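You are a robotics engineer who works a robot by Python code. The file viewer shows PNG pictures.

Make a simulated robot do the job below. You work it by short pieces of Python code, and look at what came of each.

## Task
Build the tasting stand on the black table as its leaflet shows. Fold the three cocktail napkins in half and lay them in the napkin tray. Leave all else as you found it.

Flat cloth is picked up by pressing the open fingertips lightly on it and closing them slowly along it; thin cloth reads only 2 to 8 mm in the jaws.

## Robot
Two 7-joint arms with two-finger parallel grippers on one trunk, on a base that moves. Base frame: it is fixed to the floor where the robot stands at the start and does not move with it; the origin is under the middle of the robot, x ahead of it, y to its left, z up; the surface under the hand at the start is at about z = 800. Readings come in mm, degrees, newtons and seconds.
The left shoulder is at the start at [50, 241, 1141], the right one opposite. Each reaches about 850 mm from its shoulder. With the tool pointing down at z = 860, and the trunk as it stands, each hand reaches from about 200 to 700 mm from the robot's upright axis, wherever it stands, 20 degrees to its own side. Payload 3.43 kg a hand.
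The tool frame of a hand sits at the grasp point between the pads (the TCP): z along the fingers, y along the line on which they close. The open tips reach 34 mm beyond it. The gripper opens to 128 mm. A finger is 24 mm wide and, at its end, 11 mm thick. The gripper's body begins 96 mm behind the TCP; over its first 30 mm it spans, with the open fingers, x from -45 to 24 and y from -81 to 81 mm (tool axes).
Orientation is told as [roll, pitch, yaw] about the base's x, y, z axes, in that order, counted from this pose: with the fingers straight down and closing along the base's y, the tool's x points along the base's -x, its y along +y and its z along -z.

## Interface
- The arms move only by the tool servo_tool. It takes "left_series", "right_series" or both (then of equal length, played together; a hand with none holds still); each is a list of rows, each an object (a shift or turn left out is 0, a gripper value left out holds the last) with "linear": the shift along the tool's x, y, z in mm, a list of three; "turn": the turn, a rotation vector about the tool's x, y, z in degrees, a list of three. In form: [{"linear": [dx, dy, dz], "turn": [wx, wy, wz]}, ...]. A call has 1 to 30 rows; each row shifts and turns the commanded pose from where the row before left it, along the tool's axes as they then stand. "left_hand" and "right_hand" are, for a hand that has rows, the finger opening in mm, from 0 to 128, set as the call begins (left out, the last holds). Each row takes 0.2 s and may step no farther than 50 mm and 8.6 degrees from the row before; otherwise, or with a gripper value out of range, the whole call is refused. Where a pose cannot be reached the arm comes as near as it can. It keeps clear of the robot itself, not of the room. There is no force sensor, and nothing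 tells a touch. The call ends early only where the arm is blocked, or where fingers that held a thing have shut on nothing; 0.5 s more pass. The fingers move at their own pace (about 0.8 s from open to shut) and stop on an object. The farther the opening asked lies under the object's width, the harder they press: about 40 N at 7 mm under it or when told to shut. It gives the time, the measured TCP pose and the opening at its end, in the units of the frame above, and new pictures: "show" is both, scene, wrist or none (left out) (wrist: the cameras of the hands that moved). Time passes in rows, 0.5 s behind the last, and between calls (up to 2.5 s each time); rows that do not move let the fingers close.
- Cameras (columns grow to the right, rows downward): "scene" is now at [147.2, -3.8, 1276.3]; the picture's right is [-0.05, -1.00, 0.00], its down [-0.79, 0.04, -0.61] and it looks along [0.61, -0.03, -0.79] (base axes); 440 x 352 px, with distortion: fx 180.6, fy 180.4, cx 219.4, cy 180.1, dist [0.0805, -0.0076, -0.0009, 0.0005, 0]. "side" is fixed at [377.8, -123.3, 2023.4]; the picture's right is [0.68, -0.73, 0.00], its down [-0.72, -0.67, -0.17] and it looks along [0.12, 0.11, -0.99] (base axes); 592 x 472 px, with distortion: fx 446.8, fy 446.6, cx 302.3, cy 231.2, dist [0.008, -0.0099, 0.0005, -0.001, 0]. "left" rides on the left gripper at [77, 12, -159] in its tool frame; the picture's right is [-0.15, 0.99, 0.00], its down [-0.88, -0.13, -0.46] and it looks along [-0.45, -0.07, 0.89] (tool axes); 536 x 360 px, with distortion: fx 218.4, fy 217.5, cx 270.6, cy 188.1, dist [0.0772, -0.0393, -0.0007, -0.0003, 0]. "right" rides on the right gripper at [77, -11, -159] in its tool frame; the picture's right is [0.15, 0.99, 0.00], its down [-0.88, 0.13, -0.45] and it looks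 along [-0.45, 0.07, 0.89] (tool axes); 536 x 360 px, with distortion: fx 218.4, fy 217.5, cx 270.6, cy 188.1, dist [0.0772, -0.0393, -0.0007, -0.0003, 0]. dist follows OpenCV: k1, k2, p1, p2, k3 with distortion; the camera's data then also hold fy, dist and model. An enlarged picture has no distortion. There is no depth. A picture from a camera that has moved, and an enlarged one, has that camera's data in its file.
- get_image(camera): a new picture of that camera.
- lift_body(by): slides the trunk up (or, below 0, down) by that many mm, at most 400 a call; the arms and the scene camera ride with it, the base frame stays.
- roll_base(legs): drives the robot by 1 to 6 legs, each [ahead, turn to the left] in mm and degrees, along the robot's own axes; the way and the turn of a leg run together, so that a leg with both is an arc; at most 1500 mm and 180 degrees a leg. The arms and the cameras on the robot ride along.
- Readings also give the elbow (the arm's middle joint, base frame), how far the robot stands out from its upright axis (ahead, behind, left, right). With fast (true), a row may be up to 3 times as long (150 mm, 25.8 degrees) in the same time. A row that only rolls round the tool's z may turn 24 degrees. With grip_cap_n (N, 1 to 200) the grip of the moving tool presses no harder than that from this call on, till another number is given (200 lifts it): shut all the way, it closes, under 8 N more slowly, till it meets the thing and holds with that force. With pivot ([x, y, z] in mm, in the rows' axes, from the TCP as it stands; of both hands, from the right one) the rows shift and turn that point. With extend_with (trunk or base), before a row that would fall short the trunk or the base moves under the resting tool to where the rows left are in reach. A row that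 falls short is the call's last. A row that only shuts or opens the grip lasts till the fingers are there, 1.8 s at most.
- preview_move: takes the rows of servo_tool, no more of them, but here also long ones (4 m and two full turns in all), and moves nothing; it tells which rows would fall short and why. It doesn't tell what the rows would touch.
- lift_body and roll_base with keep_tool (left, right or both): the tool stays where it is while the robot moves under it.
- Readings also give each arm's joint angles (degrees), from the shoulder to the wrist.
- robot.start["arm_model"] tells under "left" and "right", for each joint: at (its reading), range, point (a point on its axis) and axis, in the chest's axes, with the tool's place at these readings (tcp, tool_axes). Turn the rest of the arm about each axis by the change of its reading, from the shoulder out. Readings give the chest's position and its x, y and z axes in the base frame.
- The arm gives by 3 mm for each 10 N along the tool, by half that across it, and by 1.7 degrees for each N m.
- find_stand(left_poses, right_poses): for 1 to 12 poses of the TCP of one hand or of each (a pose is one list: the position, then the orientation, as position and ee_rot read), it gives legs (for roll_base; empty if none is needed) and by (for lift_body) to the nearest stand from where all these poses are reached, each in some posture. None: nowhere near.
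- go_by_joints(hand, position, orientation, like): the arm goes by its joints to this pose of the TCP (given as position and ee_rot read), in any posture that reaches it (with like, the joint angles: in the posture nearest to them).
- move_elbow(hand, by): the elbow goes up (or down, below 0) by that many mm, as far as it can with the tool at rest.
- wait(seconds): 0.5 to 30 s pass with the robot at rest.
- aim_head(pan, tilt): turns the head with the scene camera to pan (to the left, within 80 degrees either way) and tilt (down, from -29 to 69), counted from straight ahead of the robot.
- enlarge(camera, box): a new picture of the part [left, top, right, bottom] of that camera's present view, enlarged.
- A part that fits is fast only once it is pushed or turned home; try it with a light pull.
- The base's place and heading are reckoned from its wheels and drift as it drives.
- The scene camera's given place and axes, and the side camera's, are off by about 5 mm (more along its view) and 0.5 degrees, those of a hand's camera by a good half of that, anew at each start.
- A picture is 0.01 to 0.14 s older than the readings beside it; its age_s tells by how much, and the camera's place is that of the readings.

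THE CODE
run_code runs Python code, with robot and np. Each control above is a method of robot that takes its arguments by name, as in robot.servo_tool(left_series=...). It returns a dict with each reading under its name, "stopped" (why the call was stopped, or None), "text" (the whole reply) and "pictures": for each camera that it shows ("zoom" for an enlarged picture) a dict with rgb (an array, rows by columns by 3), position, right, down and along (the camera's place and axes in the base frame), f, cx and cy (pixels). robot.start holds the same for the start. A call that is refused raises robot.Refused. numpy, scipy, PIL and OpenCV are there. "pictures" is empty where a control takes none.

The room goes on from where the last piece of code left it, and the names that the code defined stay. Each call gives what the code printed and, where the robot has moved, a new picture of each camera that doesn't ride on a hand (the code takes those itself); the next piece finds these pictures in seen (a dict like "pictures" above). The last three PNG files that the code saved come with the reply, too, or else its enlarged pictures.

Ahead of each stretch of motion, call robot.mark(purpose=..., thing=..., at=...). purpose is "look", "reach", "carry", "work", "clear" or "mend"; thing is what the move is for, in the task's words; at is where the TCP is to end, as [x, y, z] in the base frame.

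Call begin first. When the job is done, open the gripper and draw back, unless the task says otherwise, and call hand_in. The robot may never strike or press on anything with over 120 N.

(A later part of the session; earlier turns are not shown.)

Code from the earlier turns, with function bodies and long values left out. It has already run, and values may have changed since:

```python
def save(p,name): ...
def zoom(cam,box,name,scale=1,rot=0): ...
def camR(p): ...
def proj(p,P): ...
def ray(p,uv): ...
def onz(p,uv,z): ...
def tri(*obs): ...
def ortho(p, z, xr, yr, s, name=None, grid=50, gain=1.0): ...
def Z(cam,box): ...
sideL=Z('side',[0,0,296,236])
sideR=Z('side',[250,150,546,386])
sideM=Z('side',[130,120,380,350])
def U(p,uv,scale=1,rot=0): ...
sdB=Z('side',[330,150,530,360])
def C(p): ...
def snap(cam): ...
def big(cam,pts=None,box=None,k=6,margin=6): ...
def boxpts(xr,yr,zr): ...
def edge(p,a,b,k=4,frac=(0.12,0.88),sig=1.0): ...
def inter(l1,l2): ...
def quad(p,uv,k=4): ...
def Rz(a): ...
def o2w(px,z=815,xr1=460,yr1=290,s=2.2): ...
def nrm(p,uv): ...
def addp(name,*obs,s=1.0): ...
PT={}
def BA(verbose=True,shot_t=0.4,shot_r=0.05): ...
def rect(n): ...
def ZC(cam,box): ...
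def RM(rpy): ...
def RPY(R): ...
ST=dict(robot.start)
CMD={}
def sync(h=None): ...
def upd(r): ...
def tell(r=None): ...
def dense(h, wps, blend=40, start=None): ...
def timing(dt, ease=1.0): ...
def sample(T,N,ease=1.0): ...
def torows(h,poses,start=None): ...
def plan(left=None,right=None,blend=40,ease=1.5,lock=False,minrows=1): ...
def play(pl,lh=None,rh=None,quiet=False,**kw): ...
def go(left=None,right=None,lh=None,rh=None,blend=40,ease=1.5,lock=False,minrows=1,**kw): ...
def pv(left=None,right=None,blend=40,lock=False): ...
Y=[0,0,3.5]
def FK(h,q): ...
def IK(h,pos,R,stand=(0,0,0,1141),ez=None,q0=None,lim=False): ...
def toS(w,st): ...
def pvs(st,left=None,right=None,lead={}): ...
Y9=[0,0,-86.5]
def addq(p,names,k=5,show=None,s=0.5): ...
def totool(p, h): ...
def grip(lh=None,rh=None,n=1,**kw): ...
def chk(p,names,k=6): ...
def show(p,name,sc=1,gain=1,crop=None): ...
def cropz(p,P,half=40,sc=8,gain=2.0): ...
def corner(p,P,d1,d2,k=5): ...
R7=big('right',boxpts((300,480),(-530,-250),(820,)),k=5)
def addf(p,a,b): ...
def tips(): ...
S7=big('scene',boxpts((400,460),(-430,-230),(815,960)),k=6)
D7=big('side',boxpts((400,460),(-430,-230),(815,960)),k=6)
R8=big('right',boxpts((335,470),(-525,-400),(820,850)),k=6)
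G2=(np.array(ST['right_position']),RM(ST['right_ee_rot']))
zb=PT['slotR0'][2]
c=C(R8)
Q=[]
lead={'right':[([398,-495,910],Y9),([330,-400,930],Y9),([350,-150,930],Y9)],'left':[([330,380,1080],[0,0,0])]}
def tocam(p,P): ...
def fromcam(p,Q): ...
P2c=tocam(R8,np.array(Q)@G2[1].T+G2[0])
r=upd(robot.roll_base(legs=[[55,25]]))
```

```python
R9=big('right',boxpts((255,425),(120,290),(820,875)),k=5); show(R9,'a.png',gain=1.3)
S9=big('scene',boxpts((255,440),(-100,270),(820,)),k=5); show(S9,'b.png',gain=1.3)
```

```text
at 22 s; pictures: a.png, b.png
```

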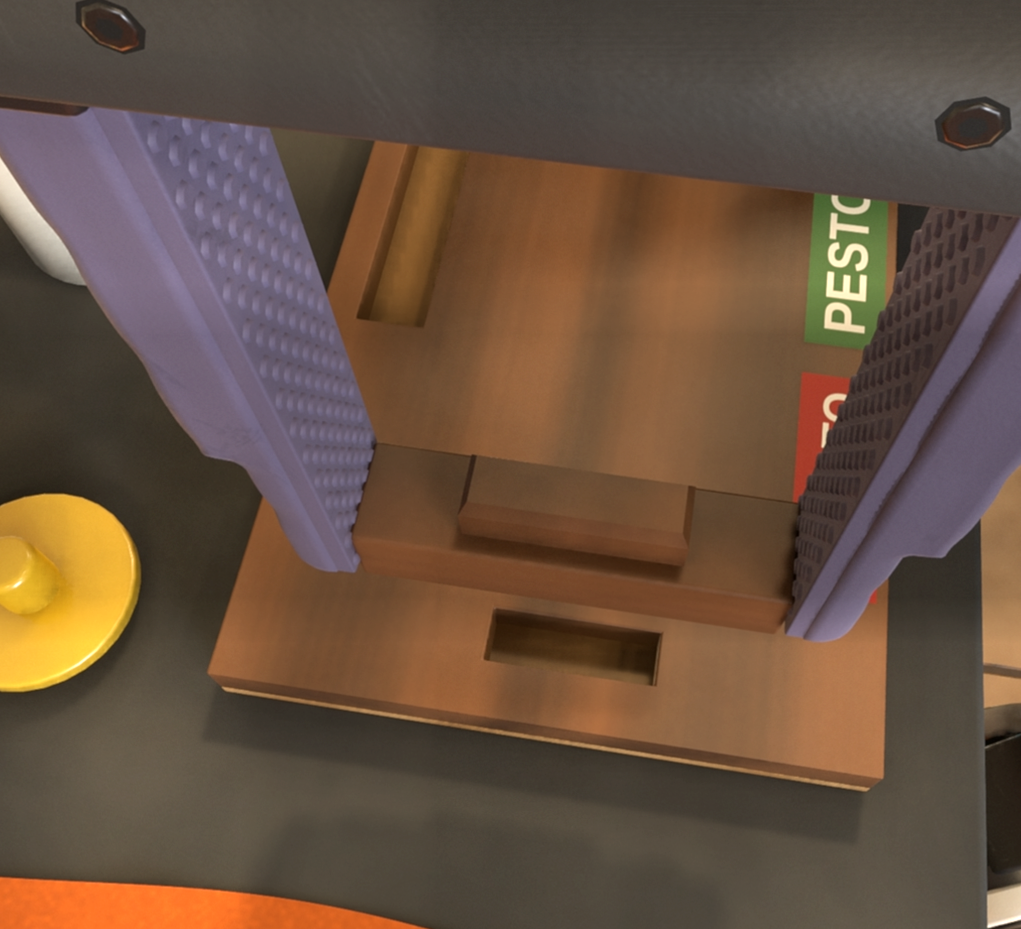

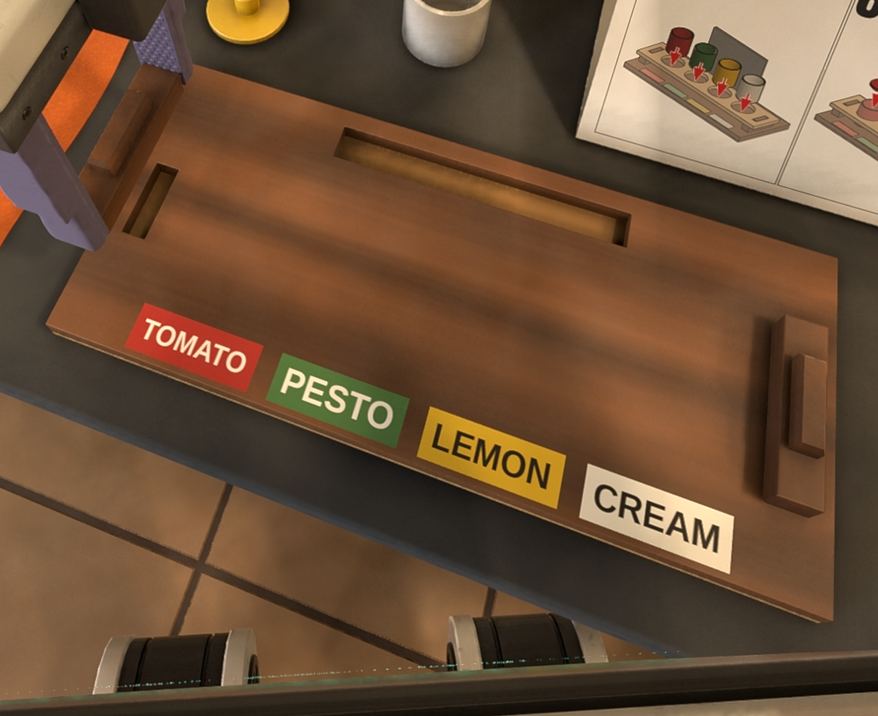

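```python
def rigid(A,B):
    A=np.array(A)[:,:2];B=np.array(B)[:,:2];a=A.mean(0);b=B.mean(0);H=(A-a).T@(B-b)
    th=np.arctan2(H[0,1]-H[1,0],H[0,0]+H[1,1]);R=Rz(th)[:2,:2];t=b-R@a
    res=A@R.T+t-B; sc=np.sqrt(((B-b)**2).sum()/((A-a)**2).sum())
    print('yaw %.2f'%np.degrees(th),'t',t.round(2),'shift at centre',(b-a).round(2),'rms %.2f'%np.sqrt((res**2).mean()),'scale %.4f'%sc); return th,np.r_[t,0]
o=chk(S9,['tom','pes','lem','cre'],6)
TW=rigid(np.vstack([a for a,b in o]),np.vstack([b for a,b in o]))
def W(P): return np.array(P,float)@Rz(TW[0]).T+TW[1]
uv=[U(R9,x,1,180)[1] for x in [(483,659),(495,608),(663,631),(657,686)]]
uv=quad(R9,uv,2.5); Qs=np.array([onz(C(R9),u,zb) for u in uv]); print(Qs.round(2),Qs.mean(0),W(rect('slotL')[0]))
ex_=(Qs[0]+Qs[1]-Qs[2]-Qs[3])/2; print('len',np.linalg.norm(ex_),'yaw',np.degrees(np.arctan2(ex_[1],ex_[0])))
for n,x in [('slotS0',(357,318)),('slotS3',(424,326)),('pes0',(805,343)),('tom1',(803,373))]: print(n,(onz(C(R9),U(R9,x,1,180)[1],zb)-W(PT[n])).round(2))
Pw=fromcam(R9,P2c); print('post',Pw.round(2),Pw[:4].mean(0)); e=(Pw[0]+Pw[3]-Pw[1]-Pw[2])/2; print(np.degrees(np.arctan2(e[1],e[0])))
print(np.array([U(R9,x,1,180)[1] for x in proj(C(R9),Pw)]).round(1))
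```

```text
tom seen-model [[-1.02, 0.2], [-1.22, 0.03], [-1.36, 0.01], [-1.18, 0.18]]
pes seen-model [[-1.2, 0.07], [-1.4, -0.08], [-1.48, -0.09], [-1.31, 0.06]]
lem seen-model [[-1.53, -0.1], [-1.48, -0.11], [-1.63, -0.0], [-1.46, 0.02]]
cre seen-model [[-1.53, 0.04], [-1.81, -0.03], [-1.85, 0.08], [-1.69, 0.03]]
yaw -0.14 t [-1.64  0.7 ] shift at centre [-1.45  0.02] rms 0.07 scale 1.0004
[[350.66 256.43 819.54]
 [351.34 243.19 819.54]
 [309.83 240.9  819.54]
 [308.98 254.04 819.54]] [330.20254541 248.63958334 819.54087033] [331.92572988 248.14549042 819.5       ]
len 41.656306448734796 yaw 3.2172228588702834
slotS0 [-1.87  0.1   0.03]
slotS3 [-1.95 -0.17  0.1 ]
pes0 [-2.13  0.66 -0.02]
tom1 [-2.17  0.67 -0.  ]
post [[369.9  240.52 893.11]
 [291.43 236.57 893.58]
 [290.43 255.12 893.54]
 [368.71 258.91 893.07]
 [369.17 259.78 876.07]
 [289.8  255.35 876.55]] [330.11713531 247.77870699 893.32604239]
2.825443165293069
[[376.9 443.3]
 [797.7 504.2]
 [791.1 600. ]
 [353.6 533.3]
 [365.2 571.7]
 [777.7 632.5]]
at 22 s; pictures: none, as the robot has not moved
```

```python
Yq=[0.1,0,-86.6]
go(right=[([331.5,248.55,875],Yq,25),([331.5,248.55,858.2],Yq,7)],blend=0,ease=1)
R10=big('right',boxpts((255,425),(120,290),(820,850)),k=5); show(R10,'a.png',gain=1.3)
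```

```text
t 23.1 stopped None chest [51.5, 11.2, 1144.3] base [50.7, 9.9, 24.7]
  left [186.0, 504.9, 1079.6] [0.0, 0.0, 25.1] open 128.1 err [0.  0.  0.1] elb [-83.0, 549.0, 1188.0] q [130.8, 80.5, -100.4, 115.1, -70.2, 113.9, -141.8]
  right [331.0, 248.6, 858.5] [0.2, 0.0, -86.7] open 78.9 err [-0.5  0.   0.3] elb [461.0, -21.0, 1119.0] q [85.6, -3.5, -94.8, 90.8, -94.6, 85.7, 26.3]
at 23 s; pictures: scene, side, a.png
```

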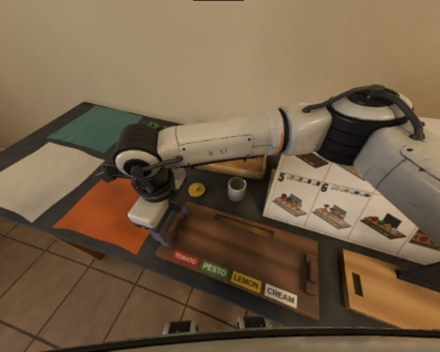

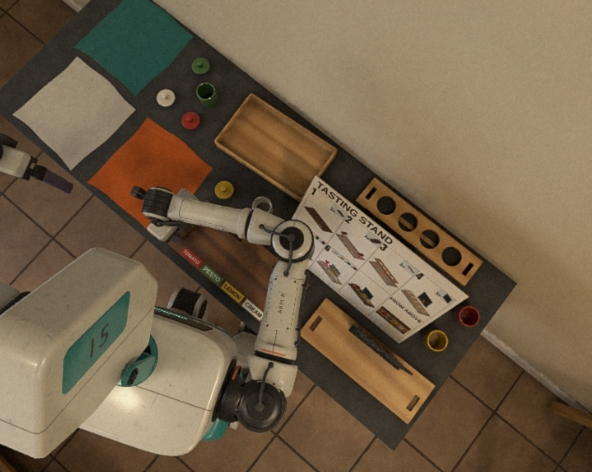

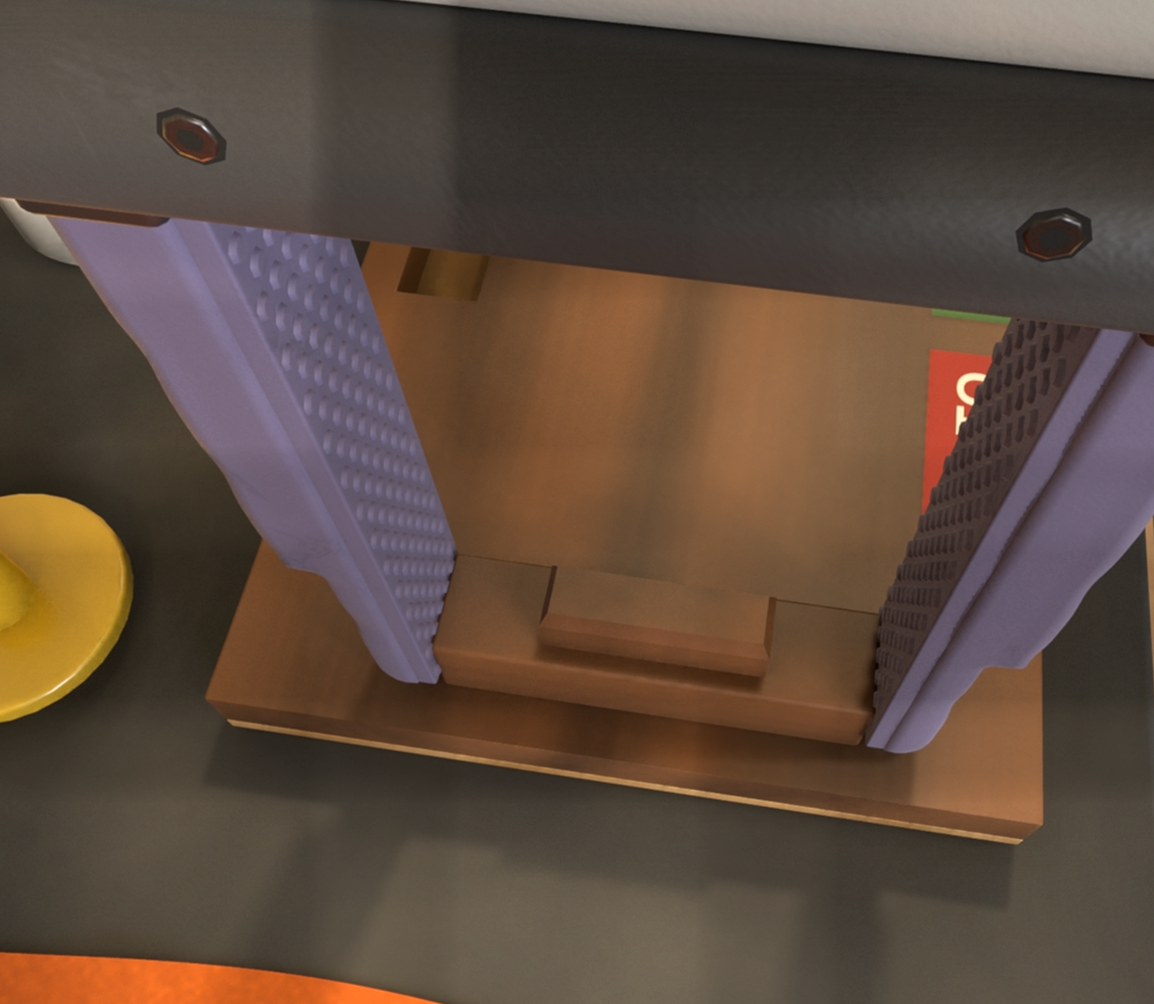

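```python
robot.mark(purpose='work',thing='second post, press home',at=[331.5,248.55,858])
go(right=[([331.5,248.55,843],Yq,8)],ease=0.7)
R11=big('right',boxpts((255,425),(120,290),(820,850)),k=5)
go(right=[([331.5,248.55,859.6],Yq,10)],ease=0.7)
R12=big('right',boxpts((255,425),(120,290),(820,850)),k=5); show(R12,'a.png',gain=1.3)
for p in [R10,R11,R12]:
    c=C(p); u=proj(c,[[258,259,zb],[408,268,zb]]); e=edge(p,u[0],u[1],12); print([np.round(nrm(p,x),4) for x in e[:2]],[onz(c,x,zb).round(2) for x in e[:2]])
```

```text
t 24.0 stopped None chest [50.4, 9.6, 1144.8] base [50.7, 9.8, 24.7]
  left [185.0, 503.4, 1080.1] [0.0, -0.1, 25.1] open 128.1 err [-1.  -1.5  0.6] elb [-83.0, 548.0, 1188.0] q [130.8, 80.6, -100.4, 115.2, -70.3, 113.8, -141.8]
  right [331.2, 248.7, 857.6] [0.1, 0.0, -86.8] open 78.9 err [-0.3  0.1 14.6] elb [460.0, -21.0, 1118.0] q [85.3, -3.6, -94.8, 90.2, -94.7, 85.6, 26.0]
t 25.0 stopped None chest [51.5, 11.2, 1144.0] base [50.7, 10.0, 24.7]
  left [185.9, 504.9, 1079.9] [0.0, 0.0, 25.1] open 128.1 err [-0.1  0.   0.4] elb [-82.0, 549.0, 1188.0] q [130.9, 80.5, -100.3, 115.0, -70.2, 114.0, -141.8]
  right [331.1, 248.6, 859.6] [0.2, 0.0, -86.7] open 78.6 err [-0.4  0.   0. ] elb [461.0, -21.0, 1120.0] q [85.8, -3.5, -94.7, 90.8, -94.5, 85.8, 26.4]
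[array([-0.2507, -0.1941]), array([ 0.2953, -0.1131])] [array([275.21, 259.18, 819.54]), array([389.48, 265.65, 819.54])]
[array([-0.2515, -0.1925]), array([ 0.2965, -0.1101])] [array([275.25, 259.4 , 819.54]), array([389.55, 265.43, 819.54])]
[array([-0.2502, -0.1939]), array([ 0.2941, -0.1207])] [array([275.21, 259.04, 819.54]), array([389.19, 267.05, 819.54])]
at 25 s; pictures: scene, side, a.png
```

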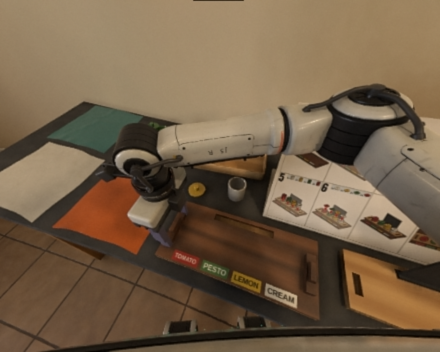

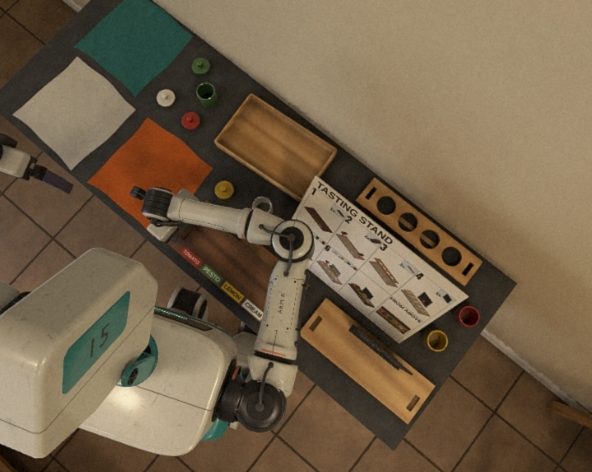

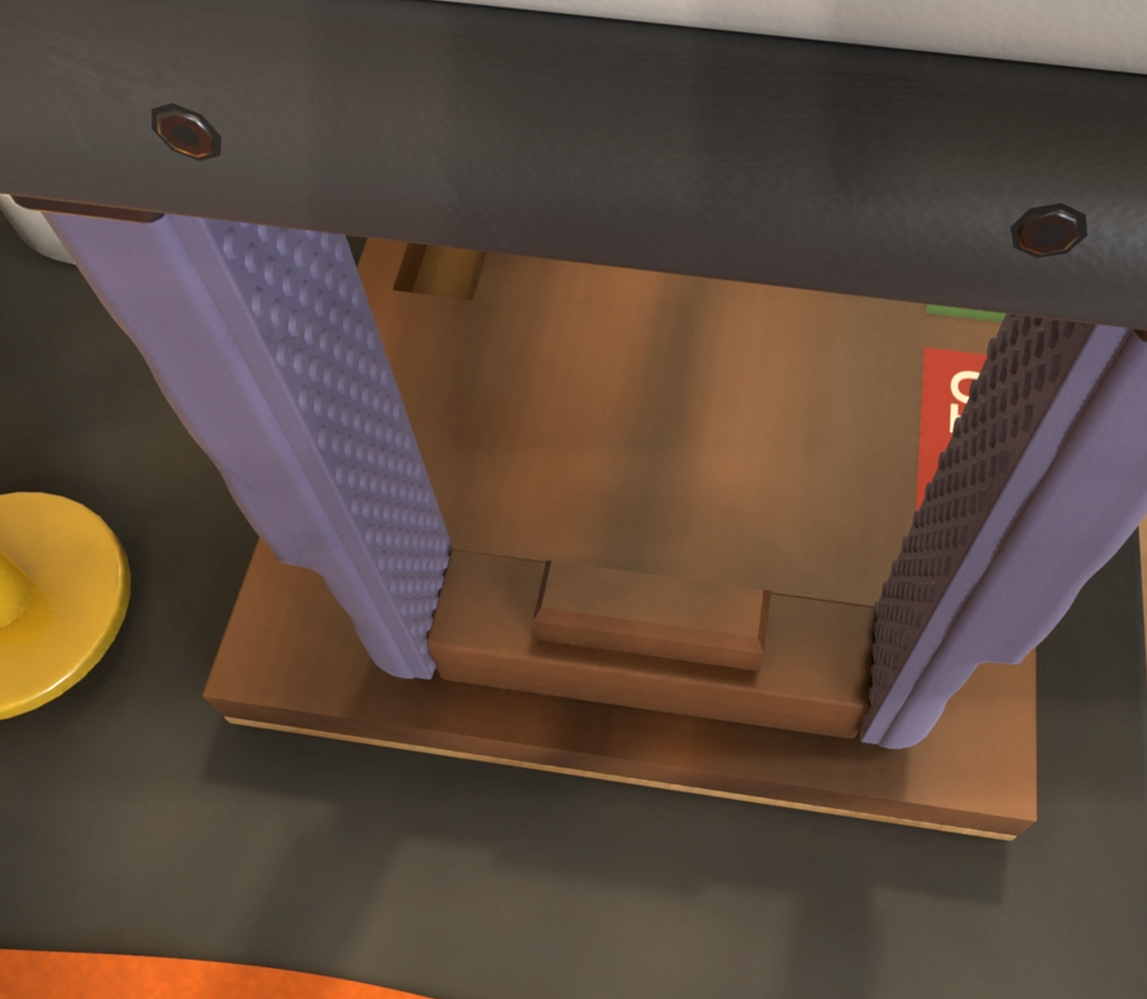

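```python
go(right=[([331.5,248.55,855.5],Yq,6)],ease=0.5,quiet=True)
robot.mark(purpose='clear',thing='second post',at=[331.5,248.55,945])
play({'right':[(np.array([331.5,248.55,857.6]),RM(Yq))]},rh=100)
D8=big('side',boxpts((680,830),(-420,-10),(828,)),k=6); show(D8,'a.png',1.4,1.5)
print(np.linalg.norm(rect('slotL')[0]-rect('slotR')[0]))
ortho(C(D8),828,(660,840),(-430,0),3,'b.png',gain=1.6);
```

```text
t 26.4 stopped None chest [51.6, 11.2, 1144.3] base [50.7, 9.9, 24.7]
  left [186.0, 505.0, 1079.6] [0.0, 0.0, 25.1] open 128.1 err [0.  0.1 0.1] elb [-83.0, 549.0, 1188.0] q [130.9, 80.5, -100.4, 115.1, -70.2, 114.0, -141.8]
  right [331.3, 248.7, 857.7] [0.2, 0.0, -86.7] open 99.6 err [-0.2  0.1  0.1] elb [461.0, -21.0, 1119.0] q [85.6, -3.5, -94.9, 90.7, -94.7, 85.5, 26.3]
329.44296714302465
at 26 s; pictures: scene, side, a.png, b.png
```

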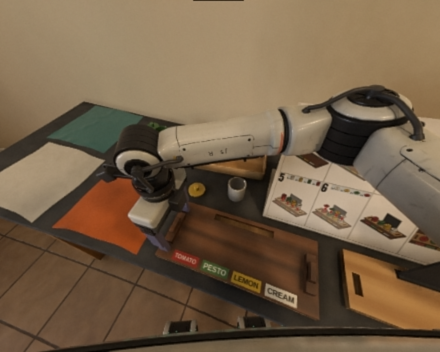

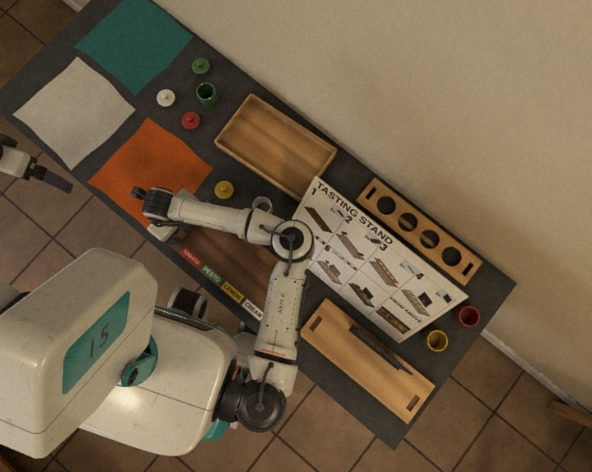

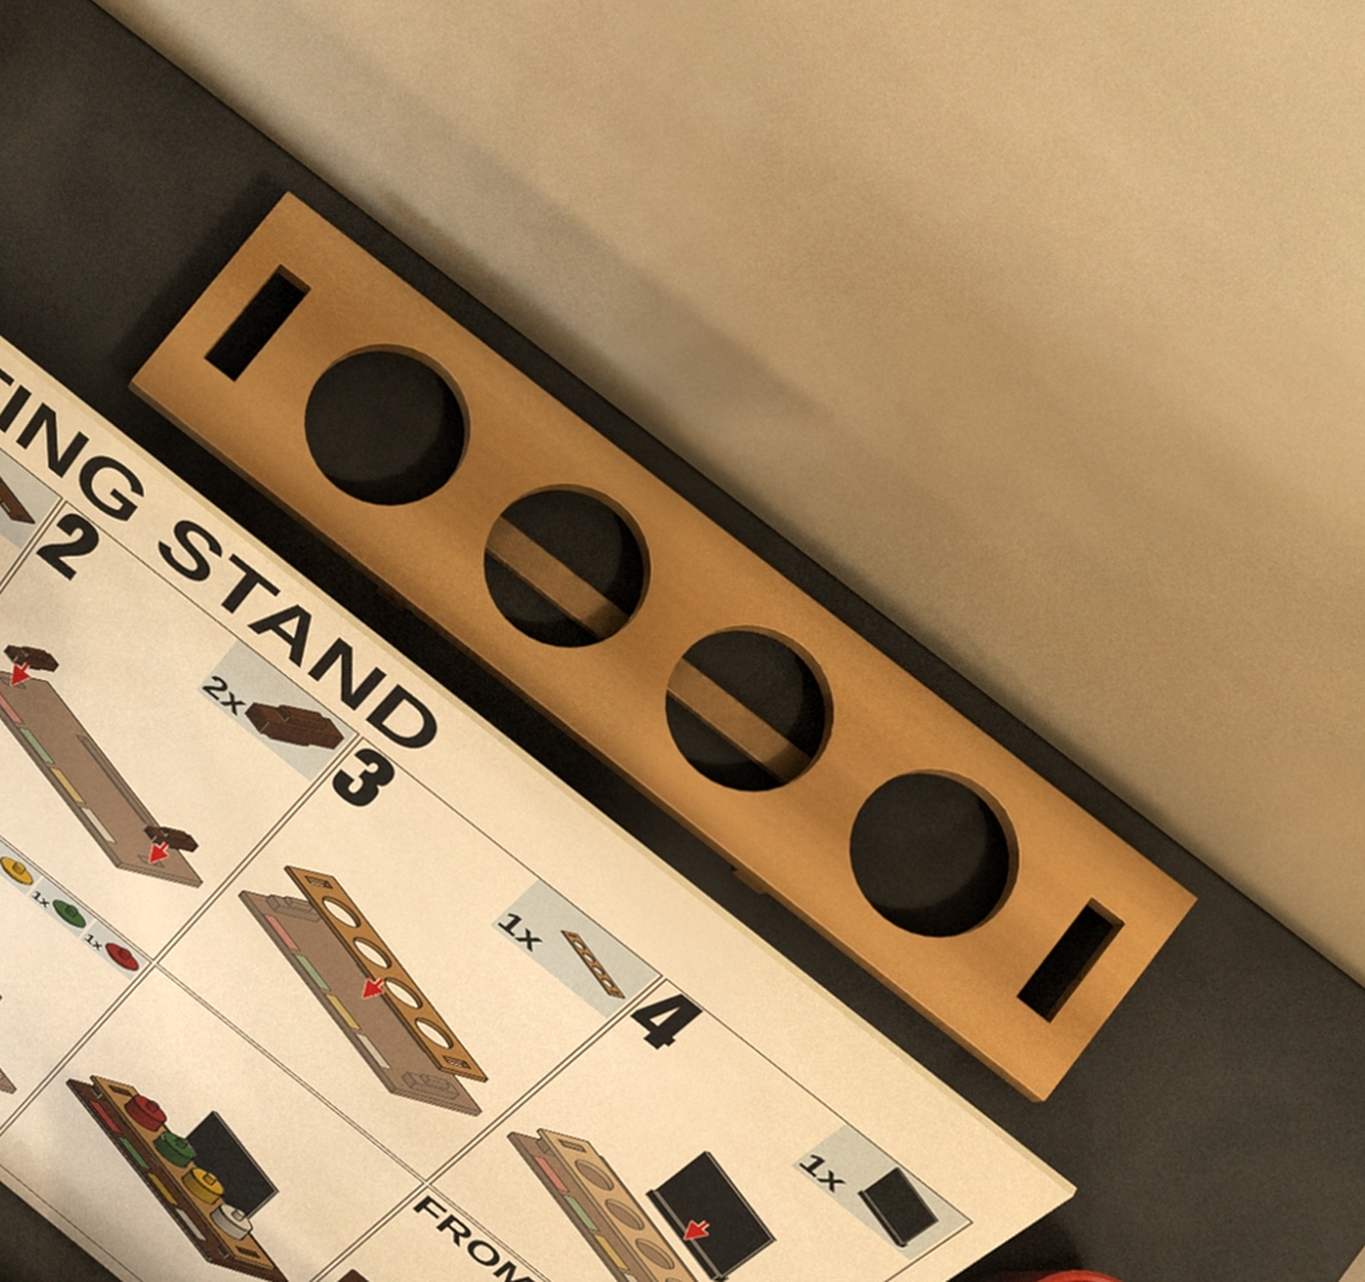

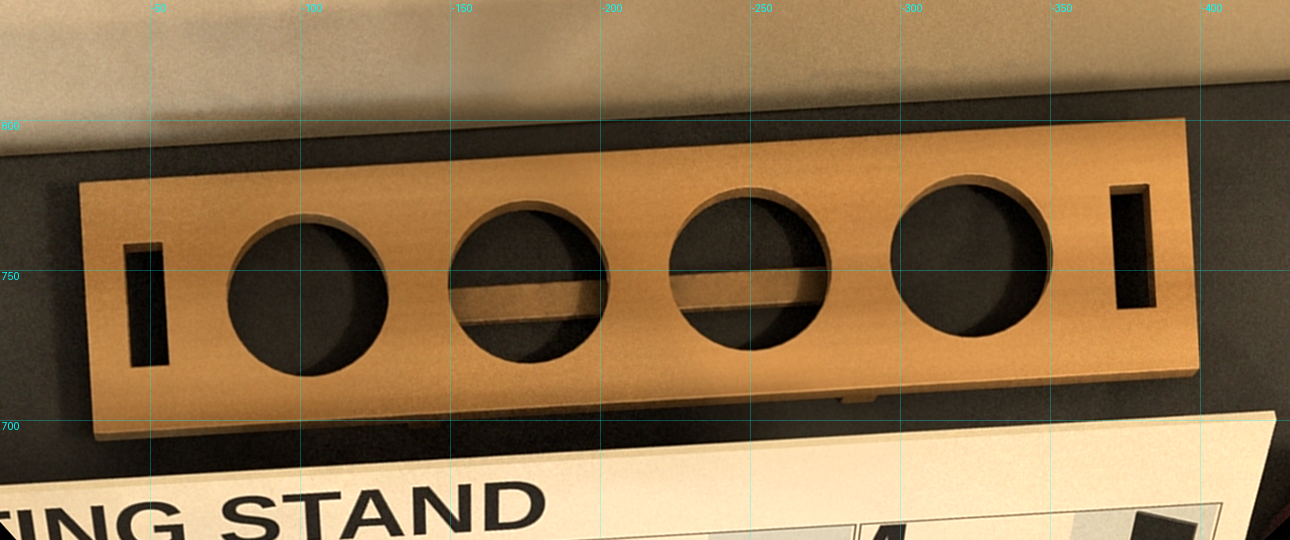

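```python
sideL['cam']=sideR['cam']=sideM['cam']='side'
a=ortho(C(sideR),1252,(280,520),(-330,-30),3,'a.png',grid=20,gain=1.8)
a=ortho(C(sideL),1333,(270,500),(80,330),3,'b.png',grid=20,gain=1.8)
D9=big('side',boxpts((230,430),(150,380),(1000,1130)),k=6)
a=ortho(C(D9),1094,(230,430),(150,380),4,'c.png',grid=20,gain=1.8)
print(onz(*(C(sdB),U(sdB,(74,116),2)[1]),PT['leafTL'][2]),onz(C(sdB),U(sdB,(766,662),2)[1],PT['leafTL'][2]),PT['leafTL'])
```

```text
[ 613.08267285   53.34861566 1066.09516745] [ 638.35799167 -364.19584333 1066.09516745] [ 613.14057375   53.06931678 1066.09516745]
at 26 s; pictures: a.png, b.png, c.png
```

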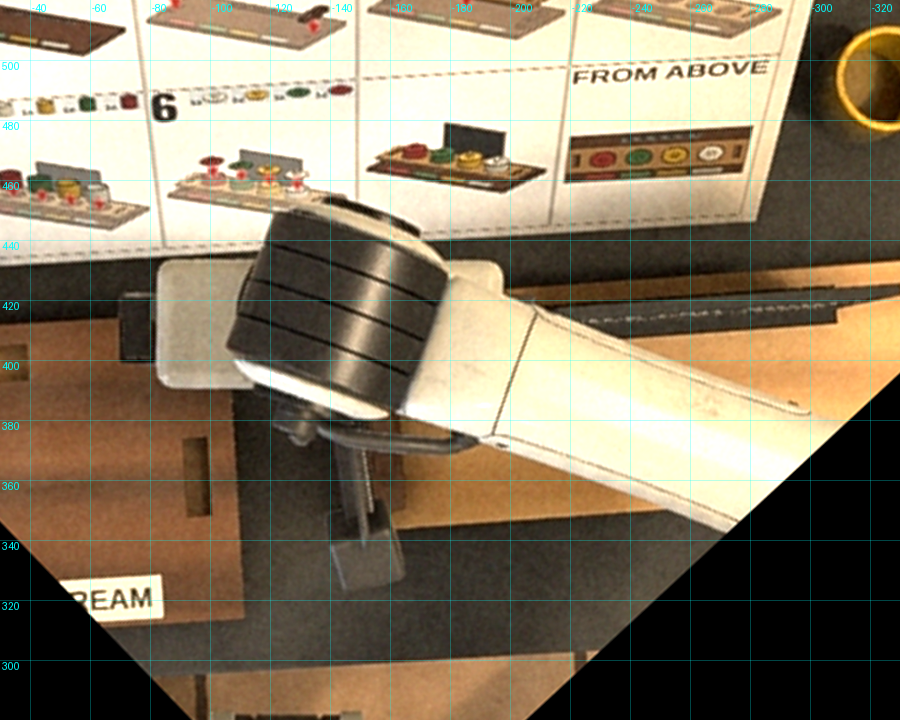

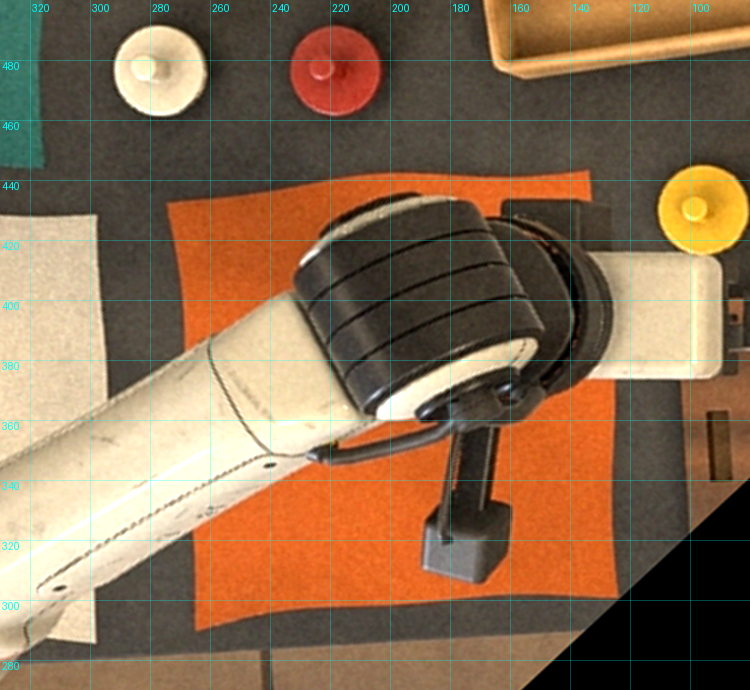

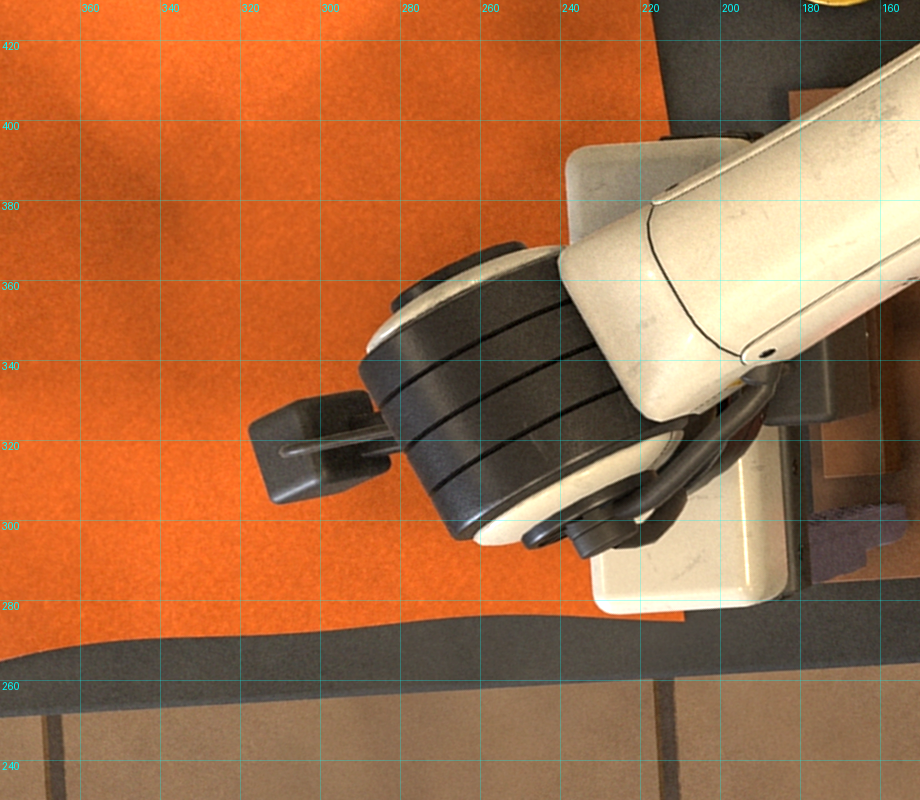

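```python
def lift(by,**kw):
    old={h:np.array(ST[h+'_position']) for h in CMD}
    r=upd(robot.lift_body(by=by,**kw)); sync(); tell(); return r
lift(85)
SH=W([748.3,-213.2,828.5]); print(SH)
Ys=[0,0,3.25]
path=[([420,120,1085],[0,0,-56]),([560,-110,1140],[0,0,-12]),([SH[0],SH[1],1135],Ys),([SH[0]+2,SH[1],945],Ys,40)]
pv(right=path+[([SH[0],SH[1],850],Ys)],blend=50)
pl=plan(right=path,blend=[80,80,35])
for p,R in pl['right']: print(p.round(0),RPY(R).round(0))
```

```text
t 28.0 stopped None chest [51.7, 11.4, 1230.0] base [50.7, 9.9, 24.7]
  left [186.2, 505.2, 1163.9] [-0.1, 0.1, 25.1] open 128.1 err [0. 0. 0.] elb [-83.0, 549.0, 1273.0] q [130.7, 80.6, -100.4, 115.2, -70.3, 113.8, -141.8]
  right [331.6, 248.3, 942.3] [0.2, 0.0, -86.7] open 99.6 err [0. 0. 0.] elb [461.0, -22.0, 1203.0] q [85.4, -3.4, -94.8, 90.8, -94.9, 85.6, 26.3]
[ 746.14462505 -214.30214801  828.5       ]
23 rows: every row is in reach
[338. 239. 953.] [  0.  -0. -84.]
[356. 213. 981.] [  0.  -0. -78.]
[ 375.  185. 1012.] [  0.  -0. -72.]
[ 394.  157. 1043.] [  0.  -0. -65.]
[ 415.  126. 1069.] [  0.  -0. -58.]
[ 438.   91. 1088.] [  0.   0. -51.]
[ 461.   53. 1101.] [  0.   0. -43.]
[ 484.   15. 1110.] [  0.   0. -36.]
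[ 508.  -24. 1119.] [  0.   0. -28.]
[ 532.  -62. 1128.] [  0.   0. -21.]
[ 561.  -97. 1135.] [  0.   0. -13.]
[ 595. -127. 1138.] [ 0.  0. -9.]
[ 634. -152. 1138.] [ 0.  0. -6.]
[ 674. -174. 1137.] [ 0.  0. -3.]
[ 714. -196. 1136.] [0. 0. 1.]
[ 745. -213. 1115.] [0. 0. 3.]
[ 747. -214. 1075.] [0. 0. 3.]
[ 747. -214. 1035.] [0. 0. 3.]
[ 748. -214.  995.] [0. 0. 3.]
[ 748. -214.  958.] [0. 0. 3.]
[ 748. -214.  945.] [0. 0. 3.]
at 28 s; pictures: scene, side
```

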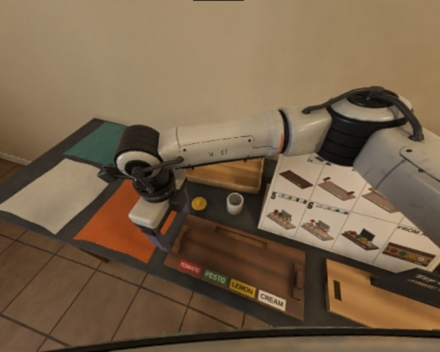

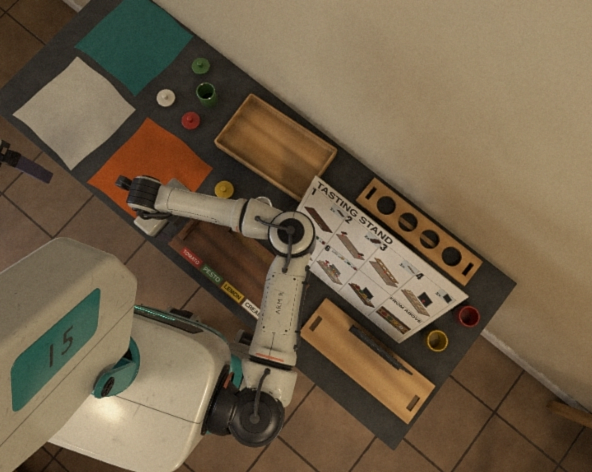

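```python
robot.mark(purpose='reach',thing='shelf with four holes of the tasting stand',at=[746,-214,850])
path=[([420,120,1085],[0,0,-56]),([560,-110,1140],[0,0,-12]),([744,SH[1],1135],Ys,40),([746.5,SH[1],950],Ys,40)]
go(right=path,blend=[80,80,45],rh=50)
R13=big('right',boxpts((690,810),(-410,-20),(828,)),k=5); show(R13,'a.png',gain=1.3)
D10=big('side',boxpts((600,830),(-330,-100),(1100,)),k=6); ortho(C(D10),1110,(580,840),(-340,-90),3,'b.png',grid=20,gain=1.8);
```

```text
t 32.8 stopped None chest [51.6, 11.2, 1229.2] base [50.7, 9.9, 24.7]
  left [186.1, 505.0, 1164.6] [0.0, 0.0, 25.1] open 128.1 err [-0.1 -0.2  0.7] elb [-82.0, 549.0, 1273.0] q [130.8, 80.5, -100.3, 115.1, -70.2, 114.0, -141.8]
  right [747.3, -213.2, 949.4] [-0.1, 0.1, 3.2] open 50.1 err [ 0.8  1.1 -0.6] elb [472.0, -332.0, 1206.0] q [82.5, 56.5, -85.7, 58.7, -92.5, 86.3, -156.1]
at 33 s; pictures: scene, side, a.png, b.png
```

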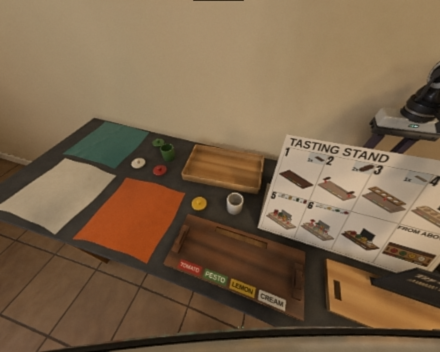

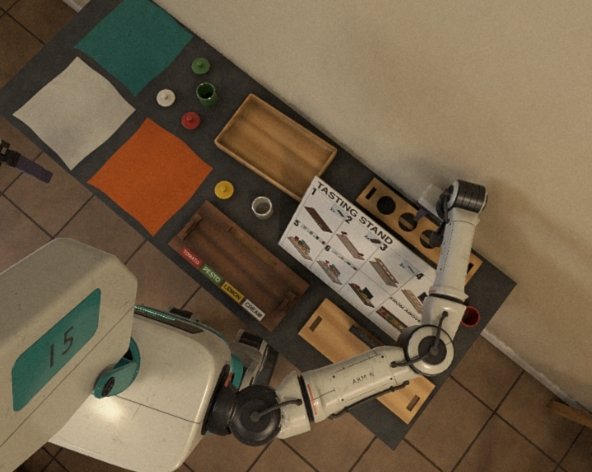

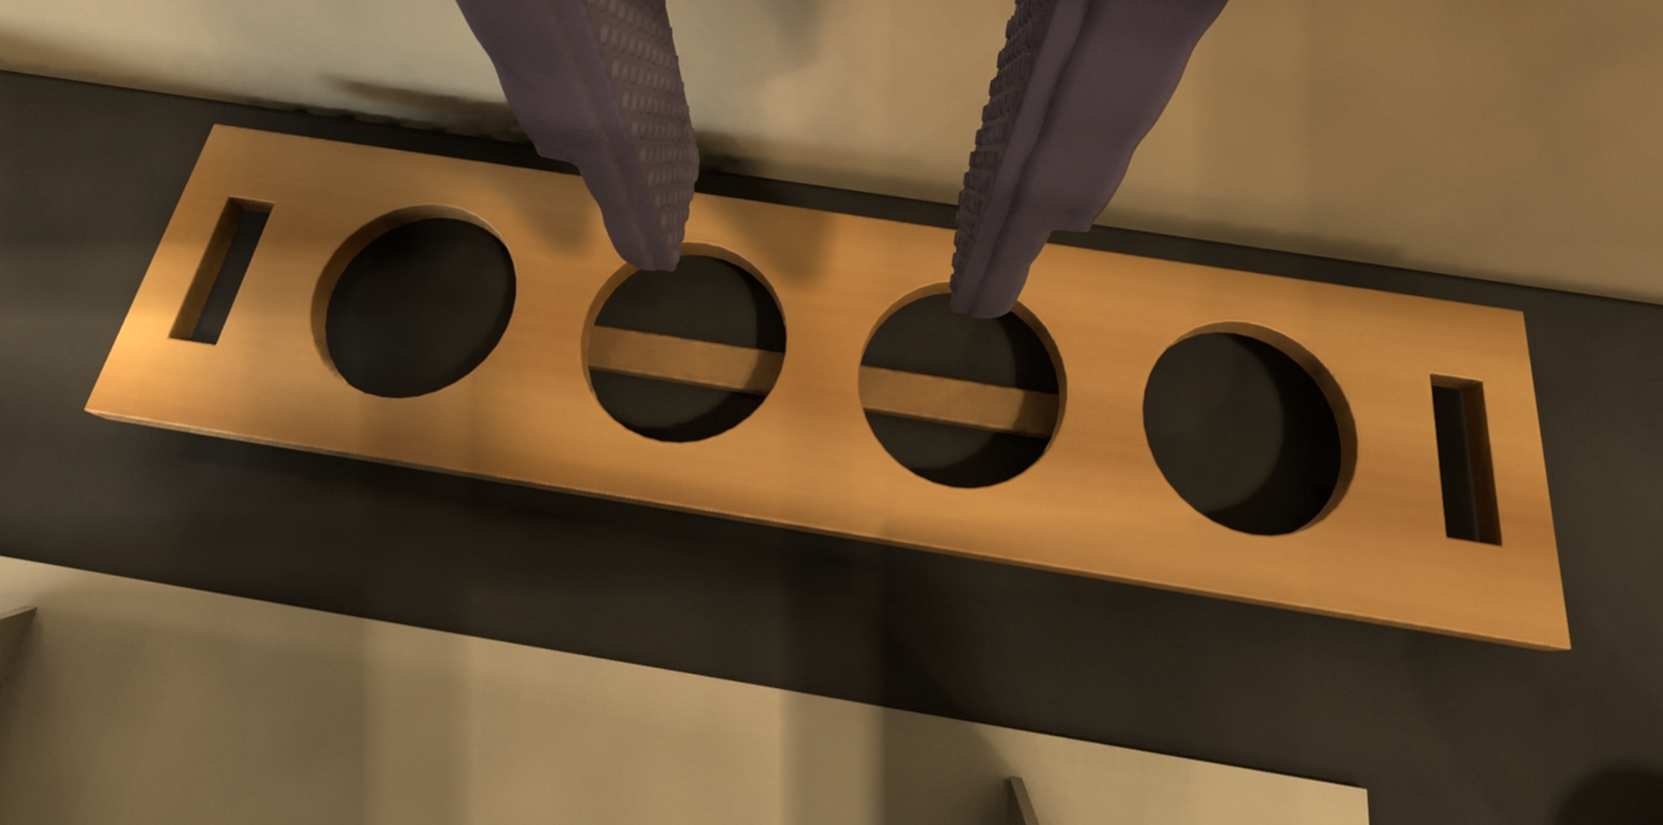

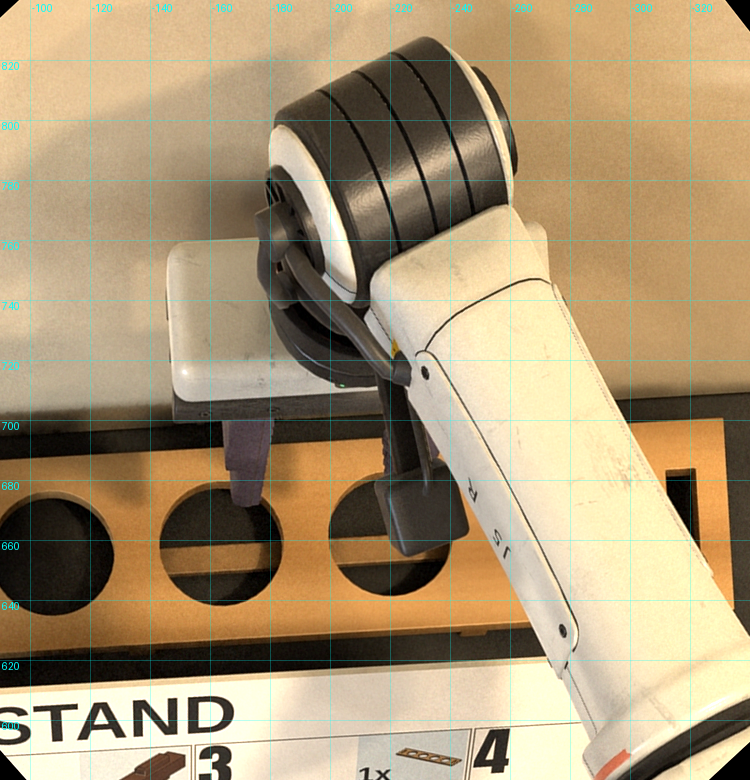

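```python
def shelf_fit(p,sl,sr,sc=1):
    ul=quad(p,[U(p,x,sc,180)[1] for x in sl],2.5); ur=quad(p,[U(p,x,sc,180)[1] for x in sr],2.5); return ul,ur
ul,ur=shelf_fit(R13,[(230,196),(275,203),(216,344),(168,338)],[(1430,374),(1483,381),(1502,545),(1447,537)])
c=C(R13)
for z in [826,828,830]:
    a=np.array([onz(c,u,z) for u in ul]); b=np.array([onz(c,u,z) for u in ur]); d=a.mean(0)-b.mean(0)
    print(z,(a.mean(0)+b.mean(0))/2,np.linalg.norm(d),np.degrees(np.arctan2(-d[0],d[1])),'slot L',np.linalg.norm(a[0]-a[3]).round(2),np.linalg.norm(a[0]-a[1]).round(2),'slot R',np.linalg.norm(b[0]-b[3]).round(2),np.linalg.norm(b[0]-b[1]).round(2))
print([onz(c,U(R13,x,1,180)[1],828).round(1) for x in [(214,124),(1524,312),(1571,648),(85,409)]])
for z in [800,805,810]: print('bar',z,[onz(c,U(R13,x,1,180)[1],z).round(1) for x in [(690,338),(690,380)]])
print('table back',onz(c,U(R13,(850,188),1,180)[1],800))
S10=big('scene',boxpts((255,440),(-100,270),(820,850)),k=6); show(S10,'a.png',1.5,gain=1.5)
o=chk(S10,['tom','pes','lem','cre'],6); rigid(np.vstack([a for a,b in o]),np.vstack([b for a,b in o]))
```

```text
826 [ 748.04735272 -213.7982338   826.        ] 331.66576943403015 3.2427454988257796 slot L 41.49 13.33 slot R 41.36 13.34
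828 [ 747.48835704 -213.90088371  828.        ] 329.3222165086702 3.2427454988257733 slot L 41.19 13.23 slot R 41.07 13.25
830 [ 746.92936136 -214.00353362  830.        ] 326.97866358331027 3.2427454988257858 slot L 40.9 13.14 slot R 40.78 13.15
[array([778.7, -27.3, 828. ]), array([ 799.5, -396.3,  828. ]), array([ 716.4, -400.3,  828. ]), array([695.6, -32.6, 828. ])]
bar 800 [array([ 753.4, -173.8,  800. ]), array([ 741.5, -177. ,  800. ])]
bar 805 [array([ 752.1, -174.7,  805. ]), array([ 740.3, -177.8,  805. ])]
bar 810 [array([ 750.7, -175.5,  810. ]), array([ 739.1, -178.6,  810. ])]
table back [ 810.22130905 -209.92639542  800.        ]
tom seen-model [[-0.7, 0.37], [-0.9, 0.28], [-1.02, 0.26], [-0.82, 0.22]]
pes seen-model [[-0.93, 0.21], [-1.13, 0.16], [-1.19, 0.15], [-1.01, 0.32]]
lem seen-model [[-1.26, 0.18], [-1.22, 0.13], [-1.3, 0.23], [-1.13, 0.29]]
cre seen-model [[-1.29, 0.22], [-1.35, 0.15], [-1.49, 0.25], [-1.33, 0.21]]
yaw -0.13 t [-1.31  0.86] shift at centre [-1.13  0.23] rms 0.06 scale 1.0003
at 33 s; pictures: a.png
```

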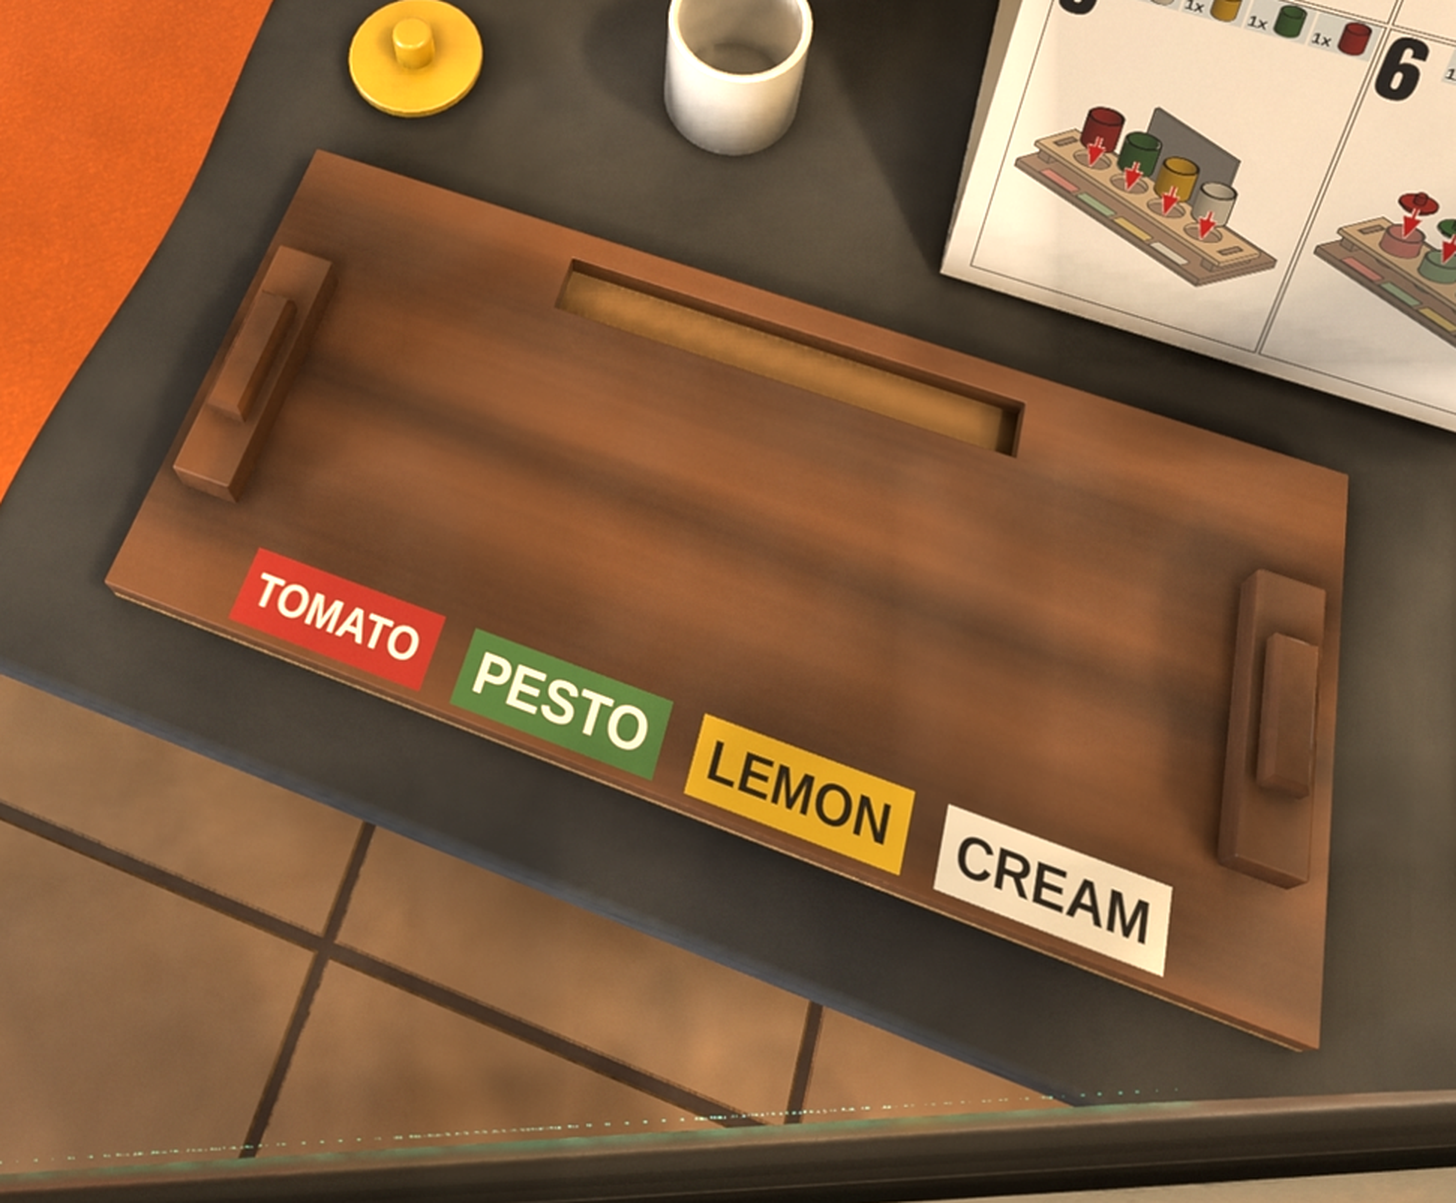

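```python
go(right=[([746.8,-214.4,872],Ys,30),([746.8,-214.4,849.5],Ys,14)],blend=0)
R14=big('right',boxpts((690,810),(-330,-100),(828,)),k=4); show(R14,'a.png',gain=1.3)
```

```text
t 34.5 stopped None chest [51.6, 11.2, 1229.2] base [50.7, 9.9, 24.7]
  left [186.1, 505.0, 1164.6] [0.0, 0.0, 25.1] open 128.1 err [-0.1 -0.2  0.7] elb [-82.0, 549.0, 1273.0] q [130.8, 80.5, -100.3, 115.1, -70.2, 114.0, -141.8]
  right [747.3, -213.4, 849.2] [-0.1, 0.1, 3.2] open 50.1 err [ 0.5  1.  -0.3] elb [475.0, -312.0, 1166.0] q [71.8, 51.8, -86.4, 50.9, -92.0, 74.7, -159.2]
at 34 s; pictures: scene, side, a.png
```

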